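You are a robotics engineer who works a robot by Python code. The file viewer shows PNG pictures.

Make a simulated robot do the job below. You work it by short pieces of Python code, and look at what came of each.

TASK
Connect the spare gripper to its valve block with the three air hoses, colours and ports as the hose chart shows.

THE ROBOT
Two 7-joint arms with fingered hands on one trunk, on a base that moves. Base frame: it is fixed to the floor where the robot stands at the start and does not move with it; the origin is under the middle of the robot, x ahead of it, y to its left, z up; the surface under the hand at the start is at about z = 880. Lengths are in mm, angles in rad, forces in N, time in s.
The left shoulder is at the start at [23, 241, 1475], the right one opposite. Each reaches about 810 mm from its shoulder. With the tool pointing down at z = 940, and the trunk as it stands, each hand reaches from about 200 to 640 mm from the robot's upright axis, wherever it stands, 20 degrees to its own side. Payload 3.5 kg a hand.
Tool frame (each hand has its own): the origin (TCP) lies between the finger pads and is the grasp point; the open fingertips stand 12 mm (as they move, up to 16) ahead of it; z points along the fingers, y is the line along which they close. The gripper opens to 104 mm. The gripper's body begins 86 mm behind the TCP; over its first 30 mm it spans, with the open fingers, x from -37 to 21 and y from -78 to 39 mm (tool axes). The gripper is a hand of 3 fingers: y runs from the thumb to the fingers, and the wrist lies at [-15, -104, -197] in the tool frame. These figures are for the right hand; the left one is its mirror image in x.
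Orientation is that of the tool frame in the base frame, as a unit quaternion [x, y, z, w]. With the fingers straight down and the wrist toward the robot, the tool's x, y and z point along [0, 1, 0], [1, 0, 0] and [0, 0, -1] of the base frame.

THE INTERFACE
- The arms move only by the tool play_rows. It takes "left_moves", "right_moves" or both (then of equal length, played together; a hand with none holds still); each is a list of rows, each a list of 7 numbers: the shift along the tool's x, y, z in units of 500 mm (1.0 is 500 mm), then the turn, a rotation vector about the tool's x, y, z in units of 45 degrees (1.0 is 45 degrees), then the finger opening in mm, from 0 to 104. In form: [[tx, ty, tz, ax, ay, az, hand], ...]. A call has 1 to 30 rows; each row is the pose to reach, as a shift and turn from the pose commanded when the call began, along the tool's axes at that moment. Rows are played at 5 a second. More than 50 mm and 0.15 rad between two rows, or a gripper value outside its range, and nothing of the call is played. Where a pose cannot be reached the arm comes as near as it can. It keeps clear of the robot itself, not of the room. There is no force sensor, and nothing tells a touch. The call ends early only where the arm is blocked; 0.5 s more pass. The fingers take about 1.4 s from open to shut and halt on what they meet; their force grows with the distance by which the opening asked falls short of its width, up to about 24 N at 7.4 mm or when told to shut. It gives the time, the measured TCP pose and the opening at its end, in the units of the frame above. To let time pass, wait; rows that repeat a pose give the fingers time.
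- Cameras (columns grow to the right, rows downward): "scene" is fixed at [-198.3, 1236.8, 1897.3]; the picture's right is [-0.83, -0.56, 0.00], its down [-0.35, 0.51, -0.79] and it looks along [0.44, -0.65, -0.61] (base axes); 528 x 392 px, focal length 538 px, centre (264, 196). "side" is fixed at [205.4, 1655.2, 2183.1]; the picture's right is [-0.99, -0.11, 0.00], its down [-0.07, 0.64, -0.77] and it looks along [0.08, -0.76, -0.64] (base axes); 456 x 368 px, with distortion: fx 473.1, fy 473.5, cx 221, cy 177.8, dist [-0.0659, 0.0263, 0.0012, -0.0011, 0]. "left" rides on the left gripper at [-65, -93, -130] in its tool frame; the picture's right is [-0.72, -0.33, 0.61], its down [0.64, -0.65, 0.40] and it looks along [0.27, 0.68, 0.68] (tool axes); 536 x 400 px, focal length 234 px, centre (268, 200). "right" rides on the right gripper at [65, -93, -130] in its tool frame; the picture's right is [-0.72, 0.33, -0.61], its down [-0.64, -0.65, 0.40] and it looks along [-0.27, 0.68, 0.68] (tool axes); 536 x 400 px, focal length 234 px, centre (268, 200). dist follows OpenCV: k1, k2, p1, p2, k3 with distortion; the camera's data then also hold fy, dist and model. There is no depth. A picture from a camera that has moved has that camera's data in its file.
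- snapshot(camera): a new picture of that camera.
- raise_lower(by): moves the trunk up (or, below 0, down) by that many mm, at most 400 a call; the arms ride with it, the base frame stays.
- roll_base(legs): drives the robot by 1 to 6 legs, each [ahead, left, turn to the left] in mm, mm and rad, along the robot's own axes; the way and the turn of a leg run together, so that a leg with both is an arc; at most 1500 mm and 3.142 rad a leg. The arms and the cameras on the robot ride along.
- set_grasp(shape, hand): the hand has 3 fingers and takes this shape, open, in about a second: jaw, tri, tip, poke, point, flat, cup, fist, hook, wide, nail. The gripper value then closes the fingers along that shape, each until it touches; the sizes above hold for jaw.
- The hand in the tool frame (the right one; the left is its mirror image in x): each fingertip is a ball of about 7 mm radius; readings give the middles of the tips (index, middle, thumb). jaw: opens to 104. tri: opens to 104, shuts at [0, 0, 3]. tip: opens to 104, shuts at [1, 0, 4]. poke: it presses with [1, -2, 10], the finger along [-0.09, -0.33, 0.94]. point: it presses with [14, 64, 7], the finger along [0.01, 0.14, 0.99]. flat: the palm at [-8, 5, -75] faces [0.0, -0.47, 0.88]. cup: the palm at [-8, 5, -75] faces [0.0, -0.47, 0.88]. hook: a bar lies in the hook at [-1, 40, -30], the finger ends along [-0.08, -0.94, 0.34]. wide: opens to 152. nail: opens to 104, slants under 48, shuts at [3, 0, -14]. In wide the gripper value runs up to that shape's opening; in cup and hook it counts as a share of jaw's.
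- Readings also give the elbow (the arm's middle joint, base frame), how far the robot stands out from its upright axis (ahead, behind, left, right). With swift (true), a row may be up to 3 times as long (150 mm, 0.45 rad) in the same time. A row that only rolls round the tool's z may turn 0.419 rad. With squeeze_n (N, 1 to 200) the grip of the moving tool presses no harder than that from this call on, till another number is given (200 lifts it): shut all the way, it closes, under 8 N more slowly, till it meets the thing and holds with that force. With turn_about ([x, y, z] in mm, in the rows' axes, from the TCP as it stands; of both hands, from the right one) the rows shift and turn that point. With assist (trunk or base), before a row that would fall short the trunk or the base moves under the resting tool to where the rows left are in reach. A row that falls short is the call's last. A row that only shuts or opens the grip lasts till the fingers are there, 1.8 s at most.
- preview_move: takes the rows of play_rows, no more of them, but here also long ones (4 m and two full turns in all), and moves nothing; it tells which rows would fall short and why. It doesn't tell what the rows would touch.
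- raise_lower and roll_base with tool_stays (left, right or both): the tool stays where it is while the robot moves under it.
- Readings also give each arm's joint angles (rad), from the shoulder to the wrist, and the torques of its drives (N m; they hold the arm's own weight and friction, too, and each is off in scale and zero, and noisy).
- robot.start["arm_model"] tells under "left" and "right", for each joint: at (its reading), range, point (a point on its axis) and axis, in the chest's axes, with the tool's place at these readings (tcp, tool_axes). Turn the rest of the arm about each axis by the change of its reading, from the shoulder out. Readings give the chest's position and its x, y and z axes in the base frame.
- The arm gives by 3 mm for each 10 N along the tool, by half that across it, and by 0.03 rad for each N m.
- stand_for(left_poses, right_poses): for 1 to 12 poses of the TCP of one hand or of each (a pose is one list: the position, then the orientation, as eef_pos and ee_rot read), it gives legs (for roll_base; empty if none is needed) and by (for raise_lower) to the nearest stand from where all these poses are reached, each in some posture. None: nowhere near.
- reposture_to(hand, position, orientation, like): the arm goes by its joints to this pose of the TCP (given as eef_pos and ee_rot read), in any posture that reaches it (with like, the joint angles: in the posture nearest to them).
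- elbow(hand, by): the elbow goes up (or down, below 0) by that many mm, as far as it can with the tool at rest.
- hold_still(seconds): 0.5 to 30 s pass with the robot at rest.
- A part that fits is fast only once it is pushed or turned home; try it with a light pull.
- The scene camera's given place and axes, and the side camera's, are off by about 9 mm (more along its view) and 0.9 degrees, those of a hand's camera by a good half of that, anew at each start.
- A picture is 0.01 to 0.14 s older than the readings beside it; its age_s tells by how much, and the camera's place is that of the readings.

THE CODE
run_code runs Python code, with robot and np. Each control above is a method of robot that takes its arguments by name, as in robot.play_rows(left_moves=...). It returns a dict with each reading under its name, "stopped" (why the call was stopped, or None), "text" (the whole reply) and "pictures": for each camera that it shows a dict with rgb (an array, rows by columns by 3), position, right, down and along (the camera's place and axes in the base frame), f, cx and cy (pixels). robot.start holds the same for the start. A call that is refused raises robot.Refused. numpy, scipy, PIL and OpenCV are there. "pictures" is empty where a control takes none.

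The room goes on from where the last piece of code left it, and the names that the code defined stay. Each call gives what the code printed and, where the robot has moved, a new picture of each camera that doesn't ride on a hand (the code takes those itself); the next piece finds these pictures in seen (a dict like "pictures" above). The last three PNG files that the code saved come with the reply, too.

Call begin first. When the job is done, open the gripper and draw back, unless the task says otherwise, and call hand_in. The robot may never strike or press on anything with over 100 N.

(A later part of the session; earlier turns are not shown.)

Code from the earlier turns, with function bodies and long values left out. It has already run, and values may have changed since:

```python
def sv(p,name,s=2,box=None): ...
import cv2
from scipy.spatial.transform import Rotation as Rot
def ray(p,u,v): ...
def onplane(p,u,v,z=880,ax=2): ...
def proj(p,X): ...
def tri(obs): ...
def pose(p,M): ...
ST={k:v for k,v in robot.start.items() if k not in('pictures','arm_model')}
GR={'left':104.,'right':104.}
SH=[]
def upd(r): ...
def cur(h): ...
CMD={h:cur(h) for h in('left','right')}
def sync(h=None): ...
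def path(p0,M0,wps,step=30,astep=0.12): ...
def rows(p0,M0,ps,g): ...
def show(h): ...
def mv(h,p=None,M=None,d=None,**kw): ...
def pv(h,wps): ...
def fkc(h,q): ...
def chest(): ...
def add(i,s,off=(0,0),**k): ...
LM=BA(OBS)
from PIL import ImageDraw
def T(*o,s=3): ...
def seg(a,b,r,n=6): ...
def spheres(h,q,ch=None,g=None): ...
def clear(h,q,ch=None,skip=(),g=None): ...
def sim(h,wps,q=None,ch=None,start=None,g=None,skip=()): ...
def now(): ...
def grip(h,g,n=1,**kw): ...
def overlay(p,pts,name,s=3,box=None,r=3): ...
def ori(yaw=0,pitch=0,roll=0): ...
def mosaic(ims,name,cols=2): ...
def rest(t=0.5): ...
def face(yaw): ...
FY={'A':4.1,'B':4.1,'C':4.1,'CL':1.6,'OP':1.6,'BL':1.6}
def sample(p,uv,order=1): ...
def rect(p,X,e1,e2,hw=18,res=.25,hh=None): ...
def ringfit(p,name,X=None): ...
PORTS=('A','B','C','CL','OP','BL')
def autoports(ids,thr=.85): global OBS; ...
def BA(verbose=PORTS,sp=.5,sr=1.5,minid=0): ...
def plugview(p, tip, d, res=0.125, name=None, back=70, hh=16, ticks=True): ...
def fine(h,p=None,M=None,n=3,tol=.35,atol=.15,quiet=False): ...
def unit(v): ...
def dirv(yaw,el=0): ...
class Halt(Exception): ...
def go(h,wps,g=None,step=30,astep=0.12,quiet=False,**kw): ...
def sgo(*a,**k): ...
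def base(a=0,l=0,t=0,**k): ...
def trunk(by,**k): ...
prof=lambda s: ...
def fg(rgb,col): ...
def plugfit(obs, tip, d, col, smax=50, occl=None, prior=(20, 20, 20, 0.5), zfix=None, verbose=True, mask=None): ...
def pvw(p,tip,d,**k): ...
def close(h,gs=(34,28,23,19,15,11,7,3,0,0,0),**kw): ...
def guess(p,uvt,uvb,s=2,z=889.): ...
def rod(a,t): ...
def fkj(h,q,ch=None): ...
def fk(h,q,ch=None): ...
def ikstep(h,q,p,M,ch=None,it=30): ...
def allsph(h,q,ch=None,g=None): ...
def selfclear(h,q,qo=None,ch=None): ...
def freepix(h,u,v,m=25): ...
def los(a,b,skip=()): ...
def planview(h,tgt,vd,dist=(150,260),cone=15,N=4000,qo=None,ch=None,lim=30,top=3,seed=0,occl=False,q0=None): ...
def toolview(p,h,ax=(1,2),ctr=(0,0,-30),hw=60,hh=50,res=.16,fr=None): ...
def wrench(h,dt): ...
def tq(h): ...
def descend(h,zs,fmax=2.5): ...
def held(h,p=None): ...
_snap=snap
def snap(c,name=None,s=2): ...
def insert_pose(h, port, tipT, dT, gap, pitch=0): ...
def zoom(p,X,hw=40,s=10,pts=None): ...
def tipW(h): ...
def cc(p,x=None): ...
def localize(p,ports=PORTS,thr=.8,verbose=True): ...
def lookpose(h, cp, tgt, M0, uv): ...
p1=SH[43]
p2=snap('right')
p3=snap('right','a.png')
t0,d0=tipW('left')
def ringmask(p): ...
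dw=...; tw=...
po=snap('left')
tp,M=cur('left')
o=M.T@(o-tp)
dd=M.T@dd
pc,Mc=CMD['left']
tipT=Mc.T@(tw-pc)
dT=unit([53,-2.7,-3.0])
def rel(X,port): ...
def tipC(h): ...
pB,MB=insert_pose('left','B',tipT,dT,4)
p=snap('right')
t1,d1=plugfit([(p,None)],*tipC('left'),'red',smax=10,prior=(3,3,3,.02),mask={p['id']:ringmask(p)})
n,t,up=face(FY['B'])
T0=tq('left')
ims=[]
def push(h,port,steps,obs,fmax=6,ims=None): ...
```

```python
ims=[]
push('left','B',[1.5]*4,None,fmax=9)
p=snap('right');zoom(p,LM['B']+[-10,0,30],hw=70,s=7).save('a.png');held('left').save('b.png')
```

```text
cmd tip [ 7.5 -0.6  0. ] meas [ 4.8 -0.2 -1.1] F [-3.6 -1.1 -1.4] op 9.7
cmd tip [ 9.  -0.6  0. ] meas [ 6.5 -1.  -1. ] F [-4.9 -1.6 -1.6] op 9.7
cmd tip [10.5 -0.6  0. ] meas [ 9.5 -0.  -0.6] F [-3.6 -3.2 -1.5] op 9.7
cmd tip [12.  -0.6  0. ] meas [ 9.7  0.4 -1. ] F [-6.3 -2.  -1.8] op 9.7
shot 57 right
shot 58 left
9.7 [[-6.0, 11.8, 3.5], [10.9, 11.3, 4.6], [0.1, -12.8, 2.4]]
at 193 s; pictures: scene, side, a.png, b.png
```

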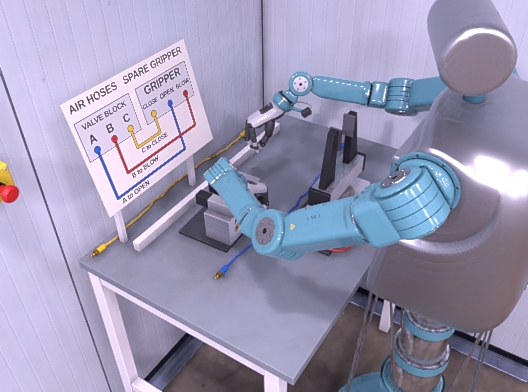

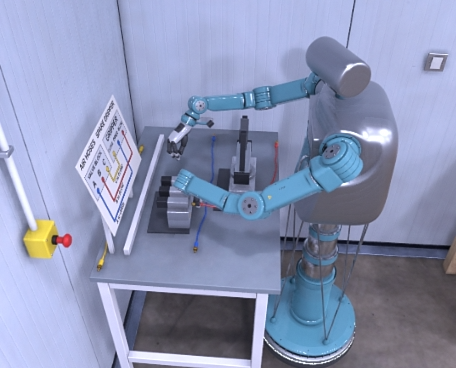

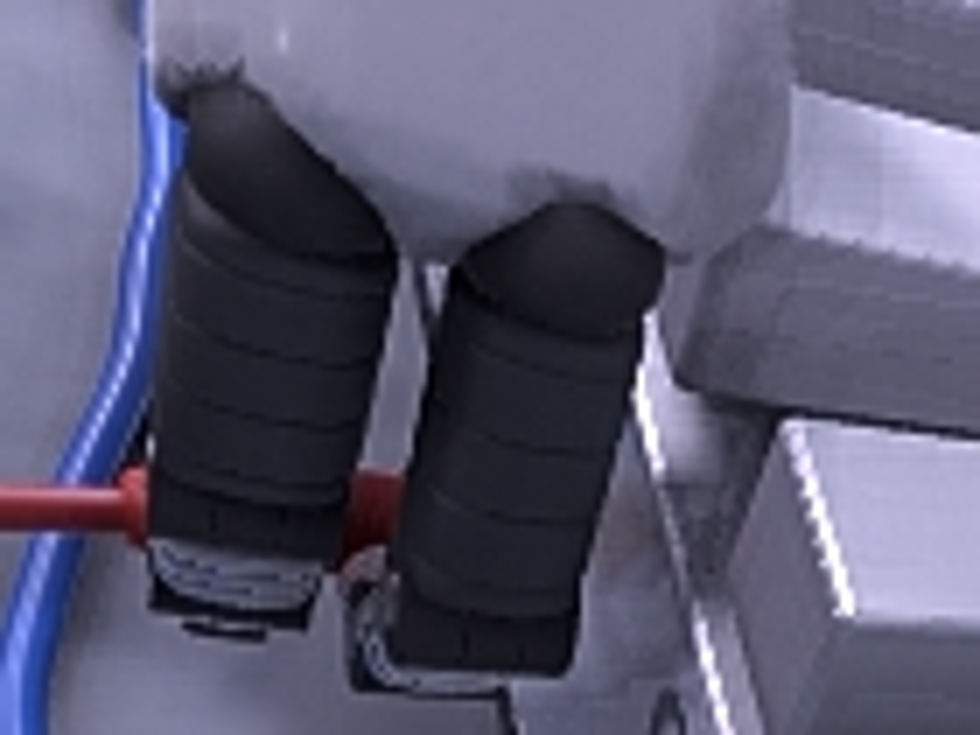

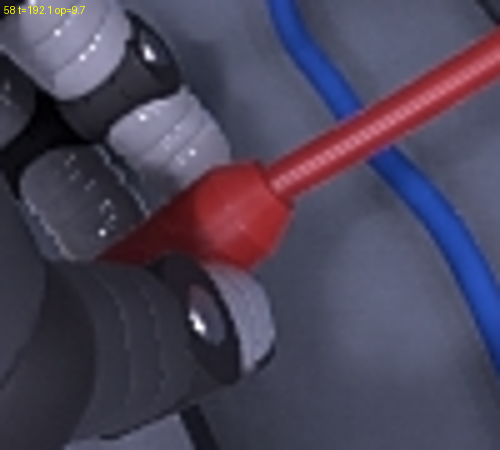

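```python
def gauge(p,port,lab=''):
    n,t,up=face(FY[port]);im=pvw(p,LM[port]+14*n,n);ImageDraw.Draw(im).text((200,im.height-12),lab,fill='yellow');return im
p=SH[57];p['fix']=SH[48]['fix']
for k in (53,55): SH[k]=dict(SH[k]);SH[k]['fix']=SH[48]['fix']
mosaic([gauge(SH[53],'B'),gauge(SH[55],'B'),gauge(p,'B'),gauge(SH[58],'B')],'a.png')
```

```text
at 193 s; pictures: a.png
```

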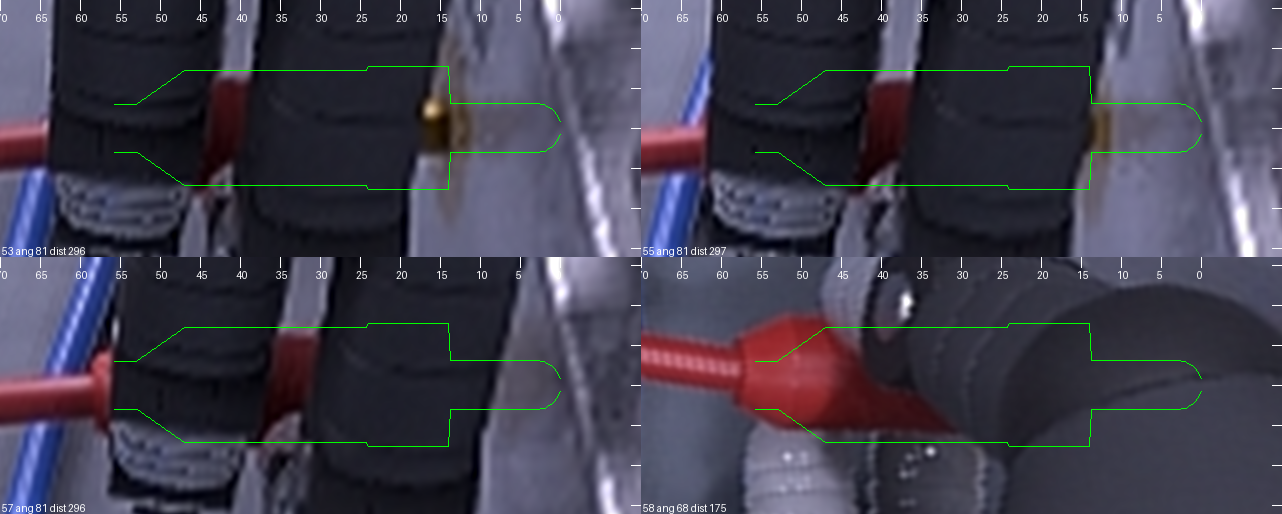

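```python
grip('left',0,n=1,squeeze_n=13);mv('left',d=[0,0,.8],quiet=True)
ims=[]
for k in range(4):
    push('left','B',[1.5],None)
    p=snap('right');p['fix']=SH[48]['fix'];ims.append(gauge(p,'B'))
    if np.linalg.norm(wrench('left',tq('left')-T0))>14:break
mosaic(ims,'a.png');held('left').save('b.png')
```

```text
left opening 10.1 [[-6.0, 11.8, 3.5], [10.9, 11.3, 4.6], [0.1, -12.8, 2.4]]
cmd tip [13.5 -0.6  0.8] meas [11.5 -1.6 -0.7] F [-7.3 -1.9 -2.1] op 9.5
shot 59 right
cmd tip [15.  -0.6  0.8] meas [10.4 -0.8 -0.3] F [-8.8 -1.9 -2.7] op 9.5
shot 60 right
cmd tip [16.5 -0.6  0.8] meas [11.3 -0.2 -1.7] F [-10.8  -2.2  -1.4] op 10.0
shot 61 right
cmd tip [18.  -0.6  0.8] meas [10.7 -0.1 -0.9] F [-12.1  -1.8  -2.1] op 10.1
shot 62 right
shot 63 left
10.1 [[-6.0, 11.8, 3.5], [10.9, 11.3, 4.6], [-1.5, -12.8, 3.7]]
at 195 s; pictures: scene, side, a.png, b.png
```

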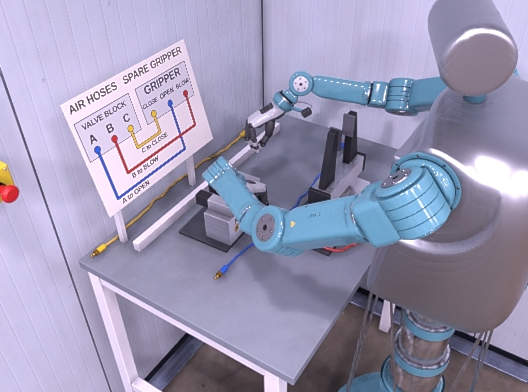

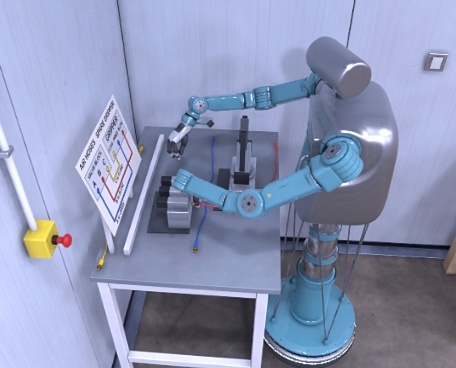

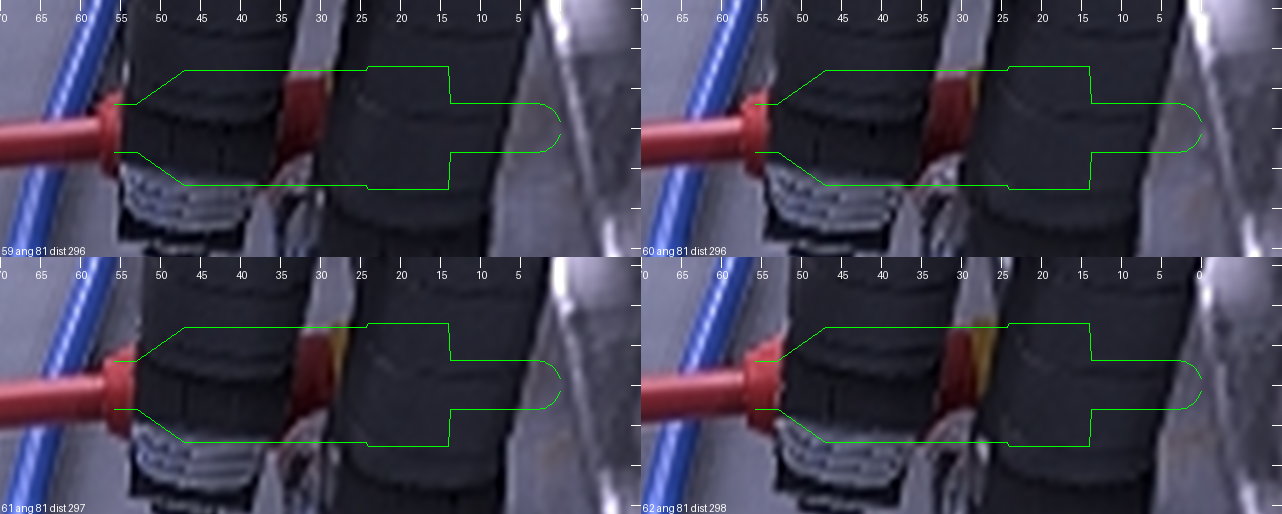

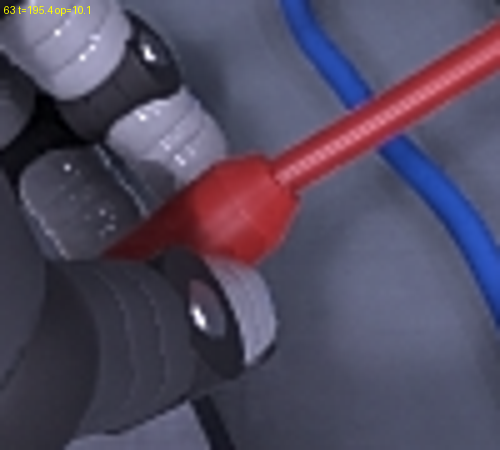

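```python
ims=[]
for s in (-3,-3,-2,-1.5):
    push('left','B',[s],None)
    p=snap('right');p['fix']=SH[48]['fix'];ims.append(gauge(p,'B'))
mosaic(ims,'a.png');held('left').save('b.png')
```

```text
cmd tip [15.  -0.6  0.8] meas [10.6  0.2 -0.7] F [-7.4 -2.8 -1.6] op 10.1
shot 64 right
cmd tip [12.  -0.6  0.8] meas [10.5 -0.  -0.4] F [-3.7 -2.1 -0.7] op 10.1
shot 65 right
cmd tip [10.  -0.6  0.8] meas [10.9  0.5  0.8] F [-0.7 -1.3 -0.9] op 10.1
shot 66 right
cmd tip [ 8.5 -0.6  0.8] meas [8.5 0.8 0.7] F [1.8 1.3 0.2] op 10.0
shot 67 right
shot 68 left
10.0 [[-6.0, 11.4, 3.6], [10.9, 11.3, 4.6], [2.4, -13.1, 3.7]]
at 198 s; pictures: scene, side, a.png, b.png
```

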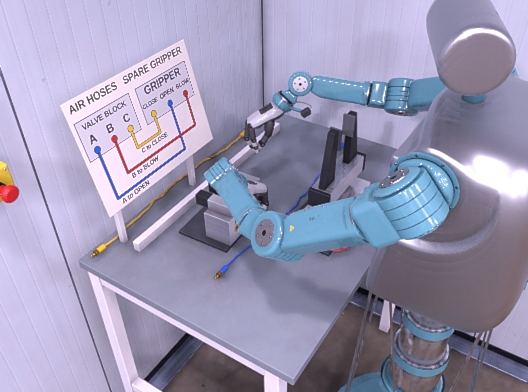

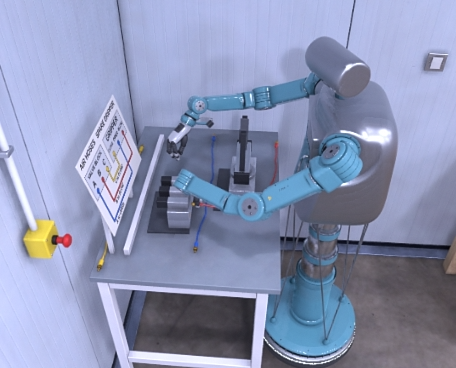

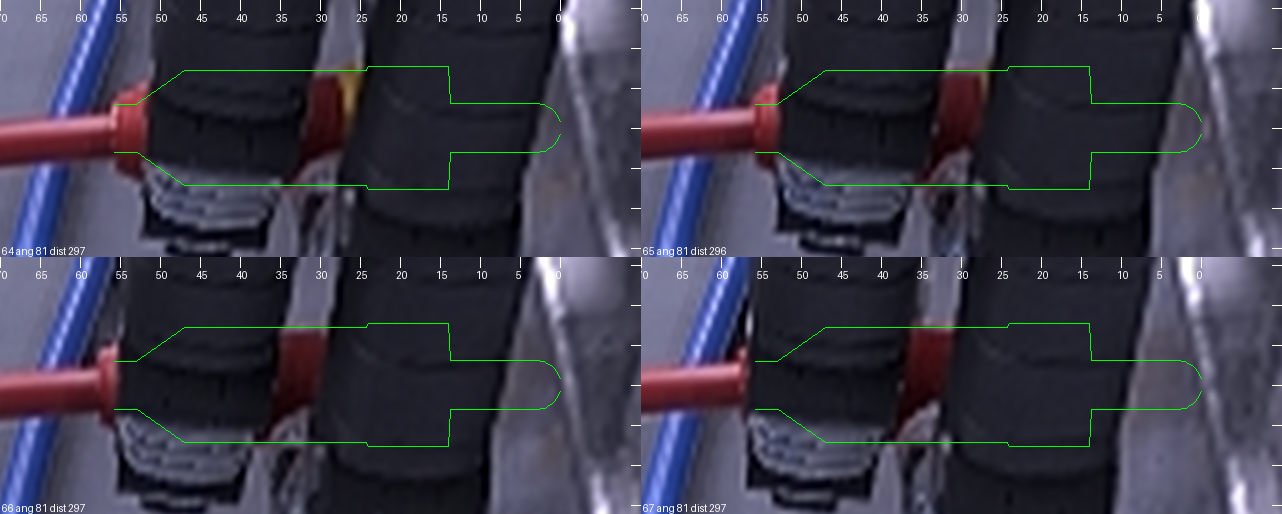

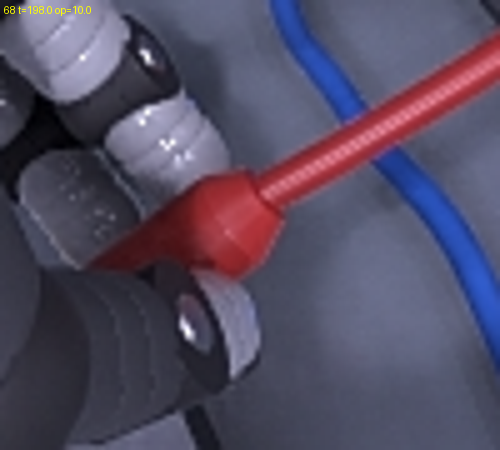

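```python
ims=[]
for i in (55,57,60,62,64,65,66,67):
    localize(SH[i],'C',thr=.6);ims.append(gauge(SH[i],'B'))
mosaic(ims,'a.png');sv(SH[67],'b.png',2)
```

```text
55 [('C', np.float64(0.95))] fix [-0.  -0.4 -0.   0.7 -0.1  0.5] res [-0.  -0.1]
57 [('C', np.float64(0.96))] fix [-0.1 -0.3 -0.1  0.6 -0.4  0.4] res [-0. -0.]
60 [('C', np.float64(0.96))] fix [-0.1 -0.2 -0.1  0.5 -0.3  0.3] res [-0. -0.]
62 [('C', np.float64(0.96))] fix [ 0.1 -0.   0.   0.1  0.2  0. ] res [ 0. -0.]
64 [('C', np.float64(0.96))] fix [-0.5 -0.2 -0.4  0.3 -1.5  0.3] res [-0.1 -0. ]
65 [('C', np.float64(0.96))] fix [-0.5 -0.1 -0.3  0.2 -1.4  0.2] res [-0.1 -0. ]
66 [('C', np.float64(0.96))] fix [ 0.4 -0.5  0.2  0.9  1.   0.6] res [ 0.1 -0.1]
67 [('C', np.float64(0.96))] fix [ 0.3 -0.5  0.2  1.1  1.   0.7] res [ 0.  -0.1]
at 198 s; pictures: a.png, b.png
```

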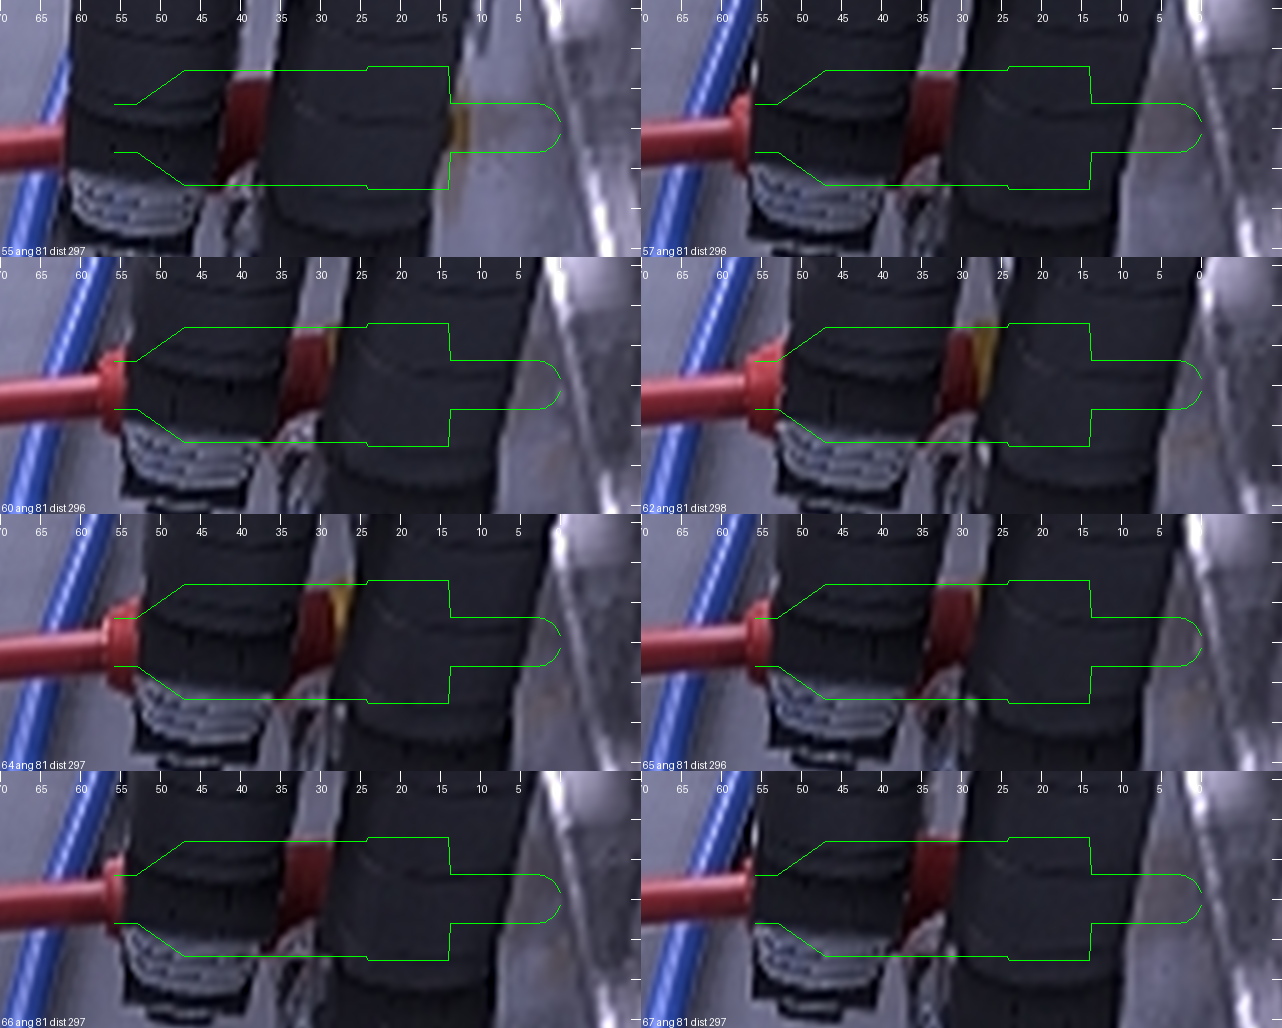

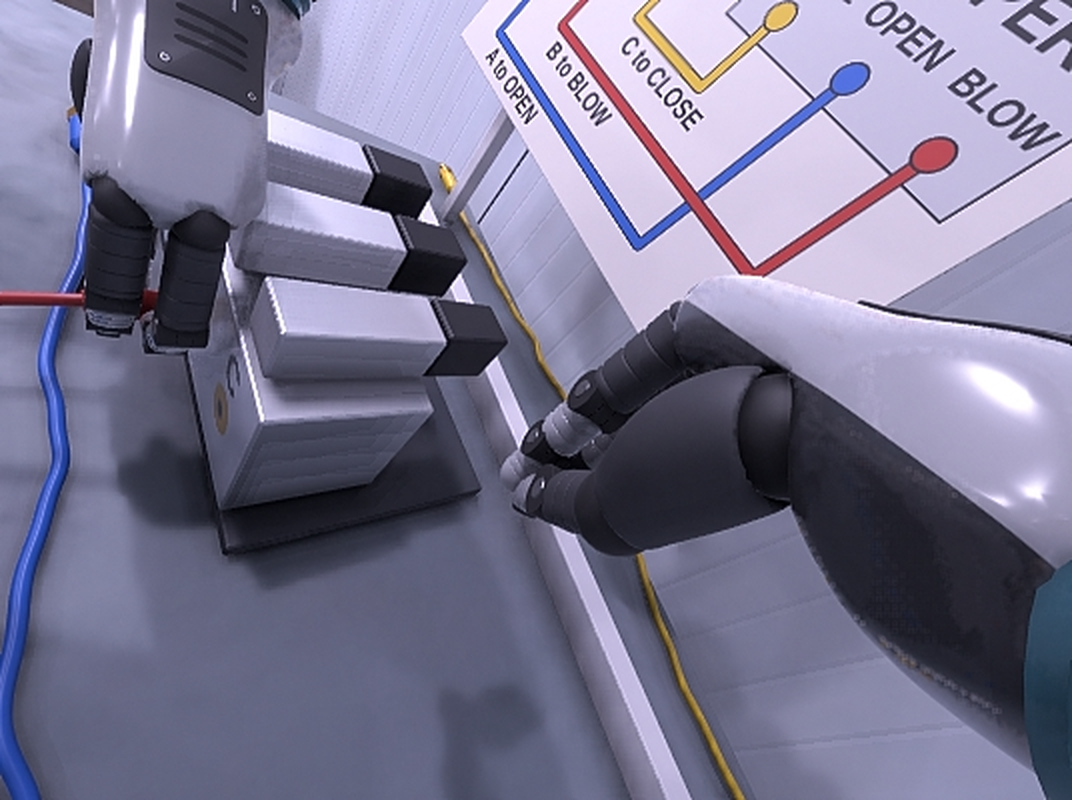

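```python
mv('left',d=1.0*n,quiet=True)
for g in (12,16,20,24,28): upd(robot.play_rows(left_moves=[[0,0,0,0,0,0,g]]))
GR['left']=28.;rest()
mv('left',d=-25*n,step=5);rest()
p=snap('right');localize(p,'AC',thr=.6);po=snap('left')
mosaic([gauge(p,'B'),gauge(po,'B')],'a.png');mosaic([zoom(p,LM['B']-20*n,hw=50,s=8),zoom(po,LM['B']-40*n,hw=50,s=8)],'b.png')
```

```text
left t 203.8 pos [422.  328.3 933.5] err [ 1.   0.2 -1. ] rot err deg [ 0.2 -0.   0.2] open 27.2 elbow [206.0, 578.6, 1140.7] q [0.81, 0.16, -0.81, 1.12, 1.18, -1.28, -0.99]
shot 69 right
69 [('A', np.float64(0.91)), ('C', np.float64(0.96))] fix [-0.2 -0.8  1.1 -0.2  0.9 -1.6] res [-0.4  1.2  0.1 -0.6]
shot 70 left
at 204 s; pictures: scene, side, a.png, b.png
```

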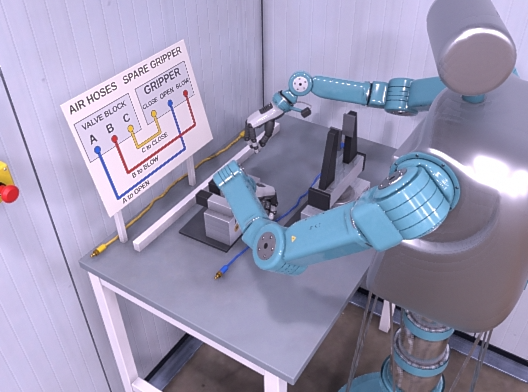

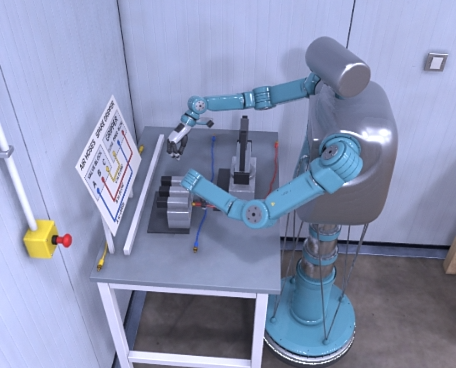

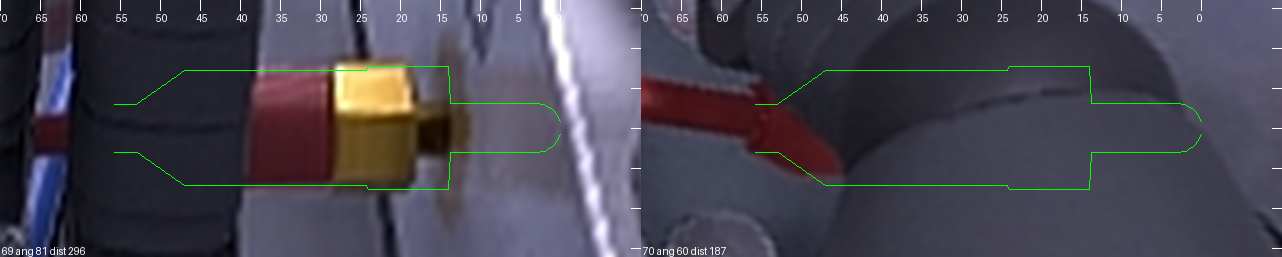

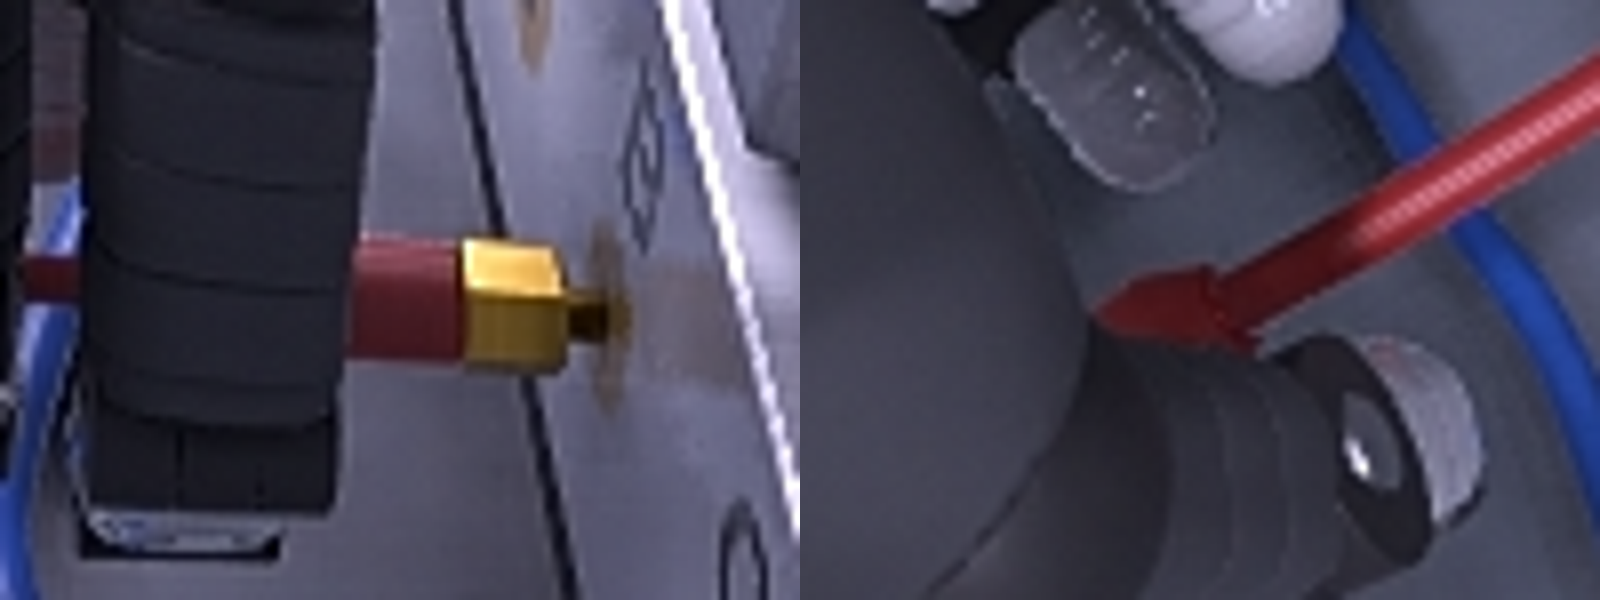

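```python
def regrip_pose(h,port,depth,s=39,roll=12,pitch=0,zt=2.5):
    n,t,up=face(FY[port]);sg=1 if h=='left' else -1
    M=ori(FY[port]-90*sg,pitch,roll*sg);X=LM[port]+(depth-s)*n
    return X-M@np.array([0,-.4,zt]),M
def bias(h,k=4):
    # mean reading minus command over a few tiny moves in free air
    e=[]
    for i in range(k):
        mv(h,d=[0,0,1.5*(-1)**i],quiet=True);e.append(cur(h)[0]-CMD[h][0])
    b=np.mean(e,0);print('bias',b,np.std(e,0));CMD[h]=(CMD[h][0]+b,CMD[h][1])
pg,Mg=regrip_pose('left','B',9.7)
mv('left',pg-10*n,Mg,step=5,astep=.05);bias('left');mv('left',pg,step=5);rest();T0=tq('left')
for g in (22,18,14): upd(robot.play_rows(left_moves=[[0,0,0,0,0,0,g]],squeeze_n=10))
grip('left',0,squeeze_n=10);rest();grip('left',0,squeeze_n=18);rest()
print('F',wrench('left',tq('left')-T0));show('left')
p=snap('right');localize(p,'C',thr=.6);mosaic([gauge(p,'B'),held('left')],'a.png')
```

```text
left t 205.9 pos [433.3 330.9 932.5] err [-0.5  1.   0.1] rot err deg [0.1 0.1 0.1] open 27.2 elbow [180.0, 603.5, 1122.1] q [0.7, 0.25, -0.84, 1.38, 0.97, -1.1, -0.9]
bias [ 0.5  0.6 -0.6] [0.9 0.6 0.4]
left t 208.9 pos [443.4 331.1 932.9] err [-0.4  0.5  0.5] rot err deg [0.1 0.1 0.1] open 27.2 elbow [187.8, 602.3, 1121.7] q [0.72, 0.24, -0.83, 1.33, 0.99, -1.09, -0.93]
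left opening 14.0 [[-5.7, 13.7, 4.4], [11.0, 14.9, 3.6], [0.1, -14.5, 3.5]]
left opening 14.0 [[-5.7, 13.7, 4.4], [11.0, 14.9, 3.6], [0.1, -14.5, 3.5]]
F [-0.5 -0.1  0.4]
left t 218.7 pos [443.6 330.7 933.2] err [-0.2  0.1  0.8] rot err deg [ 0.1  0.1 -0. ] open 14.0 elbow [184.4, 598.1, 1123.8] q [0.72, 0.24, -0.83, 1.33, 0.99, -1.09, -0.93]
shot 71 right
71 [('C', np.float64(0.96))] fix [ 0.3 -0.4  0.2  0.7  0.9  0.5] res [ 0. -0.]
shot 72 left
14.0 [[-5.7, 13.7, 4.4], [11.0, 14.9, 3.6], [0.1, -14.5, 3.5]]
at 219 s; pictures: scene, side, a.png
```

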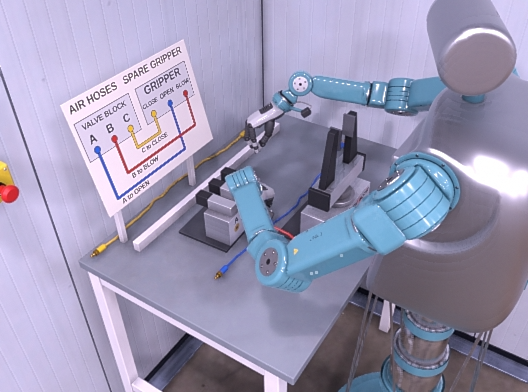

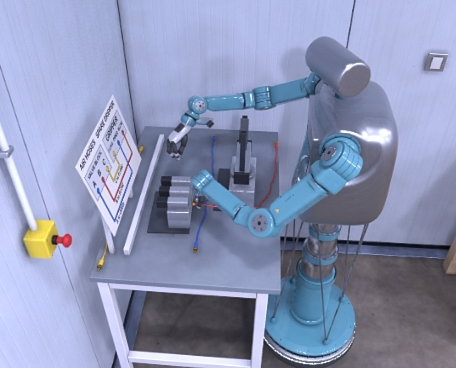

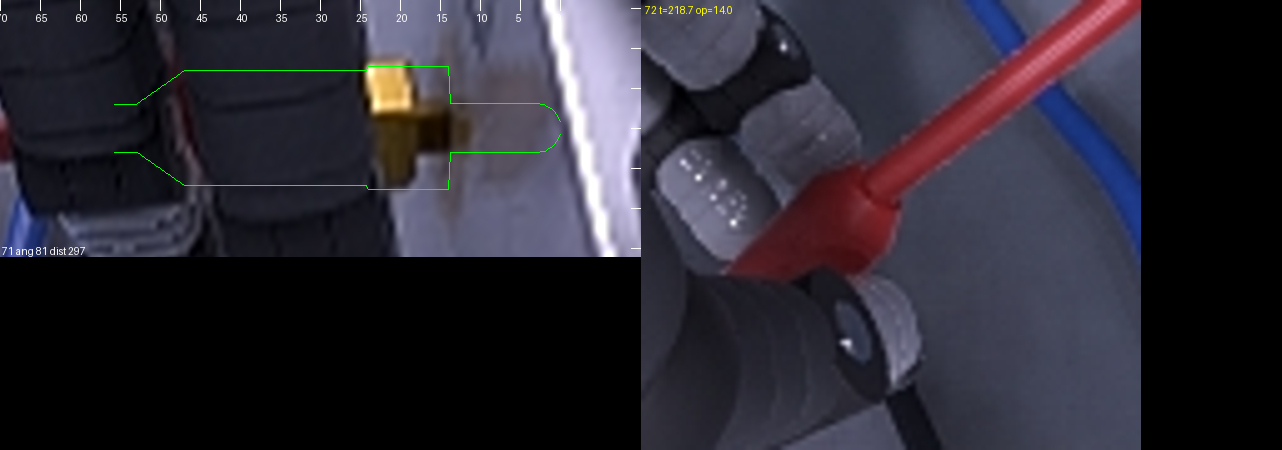

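```python
def home(h,port,Mdes,steps,obs=None,ring=None,fmax=28,ims=None,k=.8):
    n,t,up=face(FY[port]);out=[]
    for s in steps:
        pm,Mm=cur(h);pc,Mc=CMD[h]
        Mn=Rot.from_rotvec(k*Rot.from_matrix(Mdes@Mm.T).as_rotvec()).as_matrix()@Mc
        mv(h,pc+s*n,Mn,quiet=True);F=wrench(h,tq(h)-T0);pm,Mm=cur(h)
        print('cmd',rel(CMD[h][0],port),'meas',rel(pm,port),'rot',np.degrees(Rot.from_matrix(Mm@Mdes.T).as_rotvec()),'F',np.array([F@n,F@t,F@up]),'op',ST[h+'_opening'])
        if obs:
            rest();p=_snap(obs);localize(p,ring,thr=.6,verbose=False);ims.append(gauge(p,port,'F %.1f'%(F@n)))
        if np.linalg.norm(F)>fmax:break
ims=[];home('left','B',Mg,[3,2,2,2,2,2],'right','C',ims=ims,fmax=22);mosaic(ims,'a.png');held('left').save('b.png')
```

```text
cmd [-26.8  -0.4   2.4] meas [-28.3  -0.9   2.5] rot [ 0.   0.1 -0. ] F [-1.7 -0.  -0.2] op 13.9
shot 73 right
cmd [-24.8  -0.4   2.4] meas [-25.3  -0.7   2.6] rot [ 0.1  0.1 -0. ] F [-1.8 -0.4 -0. ] op 15.0
shot 74 right
cmd [-22.8  -0.4   2.4] meas [-23.2  -1.2   2.6] rot [ 0.1  0.1 -0. ] F [-2.2 -0.3  0.3] op 14.2
shot 75 right
cmd [-20.8  -0.4   2.4] meas [-21.1  -0.4   2.5] rot [-0.2 -0.3  0. ] F [-0.3 -2.  -0.6] op 14.3
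shot 76 right
cmd [-18.8  -0.4   2.4] meas [-19.5  -1.4   2.8] rot [ 0.2  0.2 -0. ] F [-1.6 -0.2  0.3] op 14.5
shot 77 right
cmd [-16.8  -0.4   2.4] meas [-17.8  -0.    3.5] rot [-0.3 -0.2 -0.1] F [-1.  -2.5 -1. ] op 14.6
shot 78 right
shot 79 left
14.6 [[-5.7, 13.7, 4.4], [11.2, 13.9, 4.3], [-1.9, -15.2, 3.4]]
at 225 s; pictures: scene, side, a.png, b.png
```

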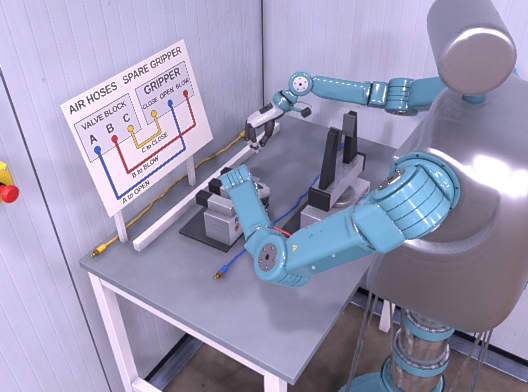

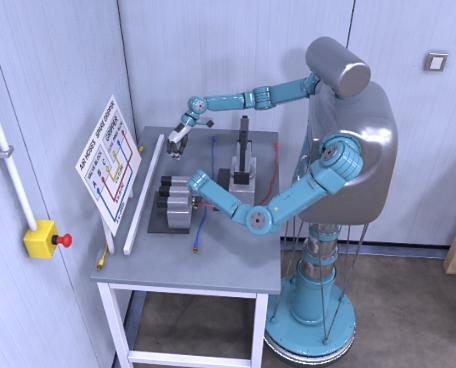

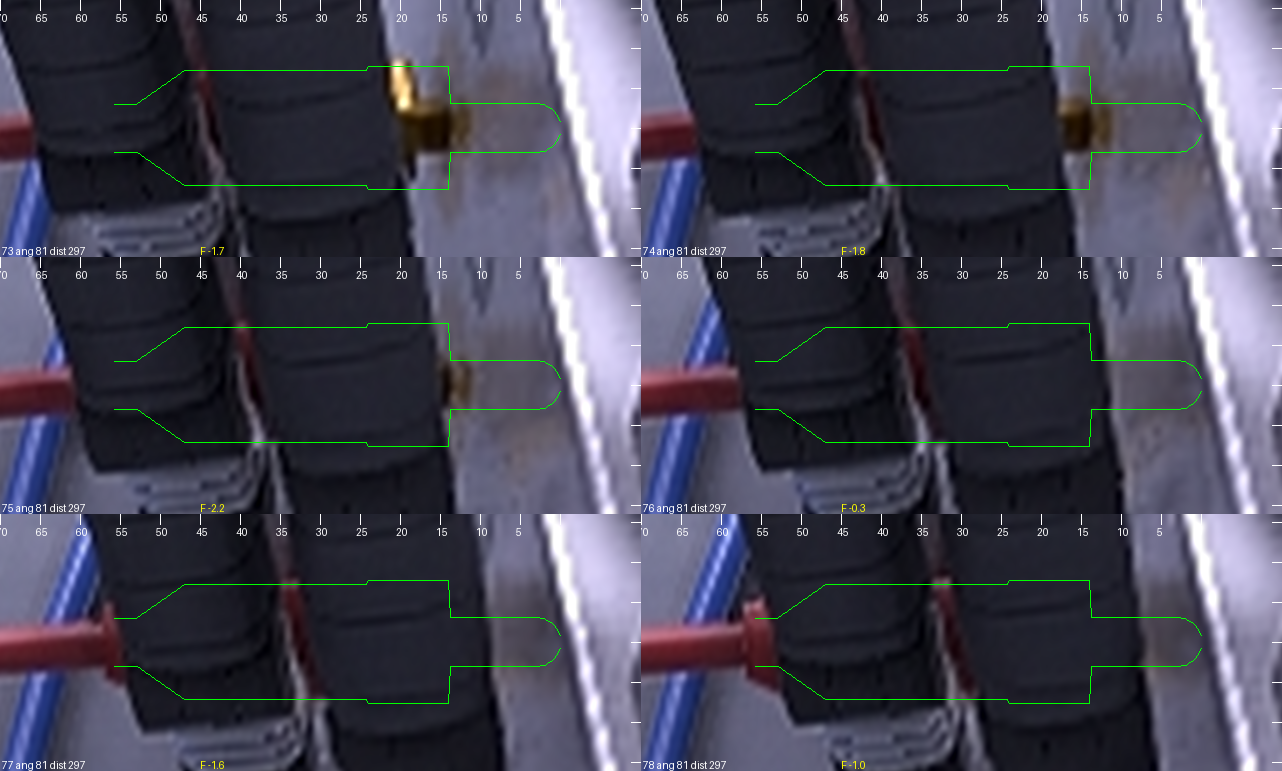

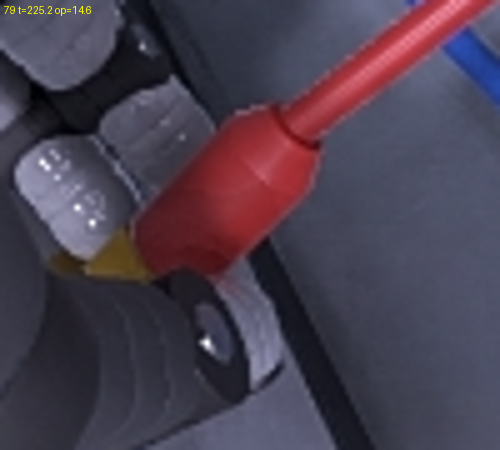

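```python
grip('left',28,n=3);mv('left',pg,Mg,step=5);rest();T0=tq('left')
grip('left',0,squeeze_n=18);rest();print(ST['left_opening'],ST['left_fingertips'])
print('F',wrench('left',tq('left')-T0));show('left')
p=snap('right');localize(p,'C',thr=.6);mosaic([gauge(p,'B'),held('left')],'a.png')
```

```text
left opening 28.1 [[-5.9, 20.7, 4.3], [10.8, 23.6, 3.6], [-0.2, -22.2, 2.8]]
left t 227.8 pos [444.8 330.6 931.7] err [ 1.  -0.  -0.7] rot err deg [ 0.2 -0.1  0.1] open 28.1 elbow [186.9, 600.5, 1127.9] q [0.72, 0.24, -0.83, 1.33, 0.99, -1.09, -0.94]
left opening 9.6 [[-6.3, 11.9, 4.3], [11.4, 13.2, 3.6], [-0.6, -12.0, 3.4]]
9.6 [[-6.3, 11.9, 4.3], [10.4, 11.9, 4.2], [-0.6, -12.0, 3.4]]
F [ 1.5 -1.  -0.3]
left t 230.3 pos [445.2 330.6 931.8] err [ 1.4 -0.  -0.6] rot err deg [ 0.2 -0.1  0.1] open 9.6 elbow [186.9, 600.5, 1127.9] q [0.72, 0.24, -0.83, 1.32, 0.99, -1.09, -0.94]
shot 80 right
80 [('C', np.float64(0.96))] fix [ 0.3 -0.4  0.2  0.9  1.   0.6] res [ 0.  -0.1]
shot 81 left
9.6 [[-6.3, 11.9, 4.3], [10.4, 11.9, 4.2], [-0.6, -12.0, 3.4]]
at 230 s; pictures: scene, side, a.png
```

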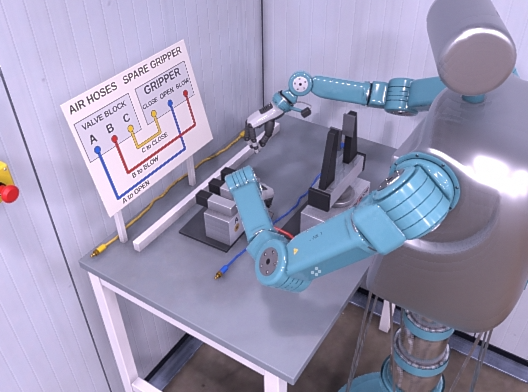

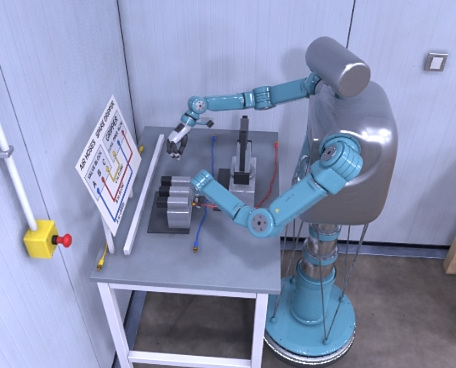

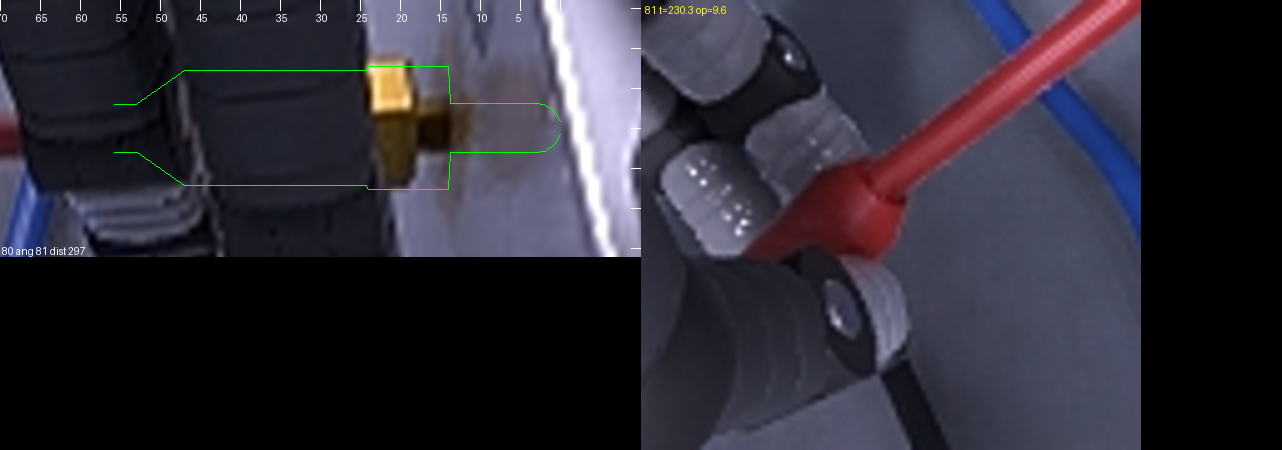

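```python
ims=[];home('left','B',Mg,[3,2,2,2,2,2],'right','C',ims=ims,fmax=20);mosaic(ims,'a.png');held('left').save('b.png')
```

```text
cmd [-26.8  -0.4   2.4] meas [-28.5   0.1   1.7] rot [ 0.1  0.1 -0.2] F [-2.8 -0.4 -0.1] op 9.6
shot 82 right
cmd [-24.8  -0.4   2.4] meas [-27.4  -1.1   2.2] rot [-0.1  0.1 -0.3] F [-5.6 -0.3  0.2] op 9.5
shot 83 right
cmd [-22.8  -0.4   2.4] meas [-27.1  -1.3   2. ] rot [-0.1  0.3 -0.1] F [-7.5 -1.3 -0.4] op 9.5
shot 84 right
cmd [-20.8  -0.4   2.4] meas [-27.5  -0.9   2. ] rot [-0.2  0.  -0.2] F [-10.4  -1.5  -0.3] op 9.6
shot 85 right
[]
left t 234.6 pos [446.4 330.4 932.2] err [-8.3 -1.  -0.2] rot err deg [ 0.   0.6 -0.4] open 9.0 elbow [190.7, 597.5, 1126.7] q [0.74, 0.22, -0.83, 1.29, 1.0, -1.09, -0.96]
Traceback (most recent call last):
  File "code54", line 2, in <module>
    ims=[];home('left','B',Mg,[3,2,2,2,2,2],'right','C',ims=ims,fmax=20);mosaic(ims,'a.png');held('left').save('b.png')
           ~~~~^^^^^^^^^^^^^^^^^^^^^^^^^^^^^^^^^^^^^^^^^^^^^^^^^^^^^^^^^
  File "code52", line 7, in home
    mv(h,pc+s*n,Mn,quiet=True);F=wrench(h,tq(h)-T0);pm,Mm=cur(h)
    ~~^^^^^^^^^^^^^^^^^^^^^^^^
  File "code4", line 48, in mv
    return go(h,[(p,M0 if M is None else M)],**kw)
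  File "code20", line 14, in go
    print([l for l in r['text'].split('\n') if 'reach' in l or 'stop' in l]);show(h);sync(h);raise Halt()
                                                                                             ^^^^^^^^^^^^
Halt
at 235 s; pictures: scene, side
```

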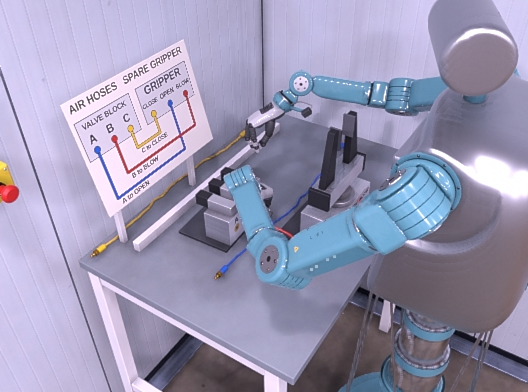

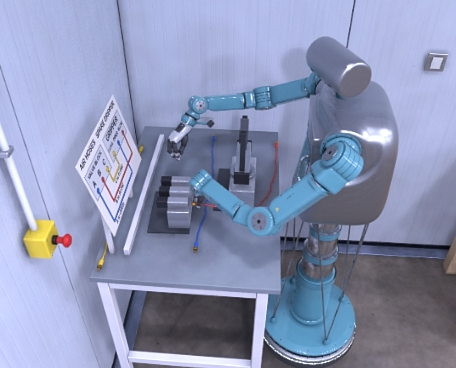

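```python
pm,Mm=cur('left');CMD['left']=(pm+[8.3,1.0,.2],Rot.from_rotvec(np.radians([0,-.6,.4])).as_matrix()@Mm)
TOL=[8]
def go(h,wps,g=None,step=30,astep=0.12,quiet=False,**kw):
    if g is not None: GR[h]=g
    ps=path(*CMD[h],wps,step,astep)
    while ps:
        p0,M0=CMD[h];n=min(30,len(ps))
        while n>1 and np.linalg.norm(Rot.from_matrix(M0.T@ps[n-1][1]).as_rotvec())>2.6: n-=1
        ch,ps=ps[:n],ps[n:]
        r=upd(robot.play_rows(**{h+'_moves':rows(p0,M0,ch,GR[h])},**kw));CMD[h]=ch[-1]
        if r['stopped'] or 'out of reach' in r['text']:
            print([l for l in r['text'].split('\n') if 'reach' in l or 'stop' in l]);show(h);sync(h);raise Halt()
        if np.linalg.norm(cur(h)[0]-ch[-1][0])>TOL[0]: print('lag');show(h);raise Halt()
    if not quiet: show(h)
    return True
TOL[0]=30
ims=ims[-2:]
try: home('left','B',Mg,[2,2,2,2],'right','C',ims=ims,fmax=24)
finally: mosaic(ims,'a.png');held('left').save('b.png')
```

```text
cmd [-16.9  -0.4   2.4] meas [-24.2  -2.    1.4] rot [ 0.   0.2 -0. ] F [-13.5  -1.6   0.1] op 9.7
shot 86 right
cmd [-14.9  -0.4   2.4] meas [-22.9  -0.9   2.2] rot [ 0.   0.3 -0.2] F [-14.2  -2.4  -0.4] op 9.6
shot 87 right
no ring
cmd [-12.9  -0.4   2.4] meas [-21.   -1.1   1.2] rot [ 0.2 -0.2  0.3] F [-13.6  -3.5  -1. ] op 10.2
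shot 88 right
no ring
cmd [-10.9  -0.4   2.4] meas [-20.7  -2.6   1.8] rot [-0.1  0.1 -0.1] F [-17.   -1.6  -0.2] op 10.2
shot 89 right
shot 90 left
10.2 [[-6.3, 11.9, 4.3], [10.0, 12.0, 3.0], [-6.9, -11.3, 2.3]]
at 239 s; pictures: scene, side, a.png, b.png
```

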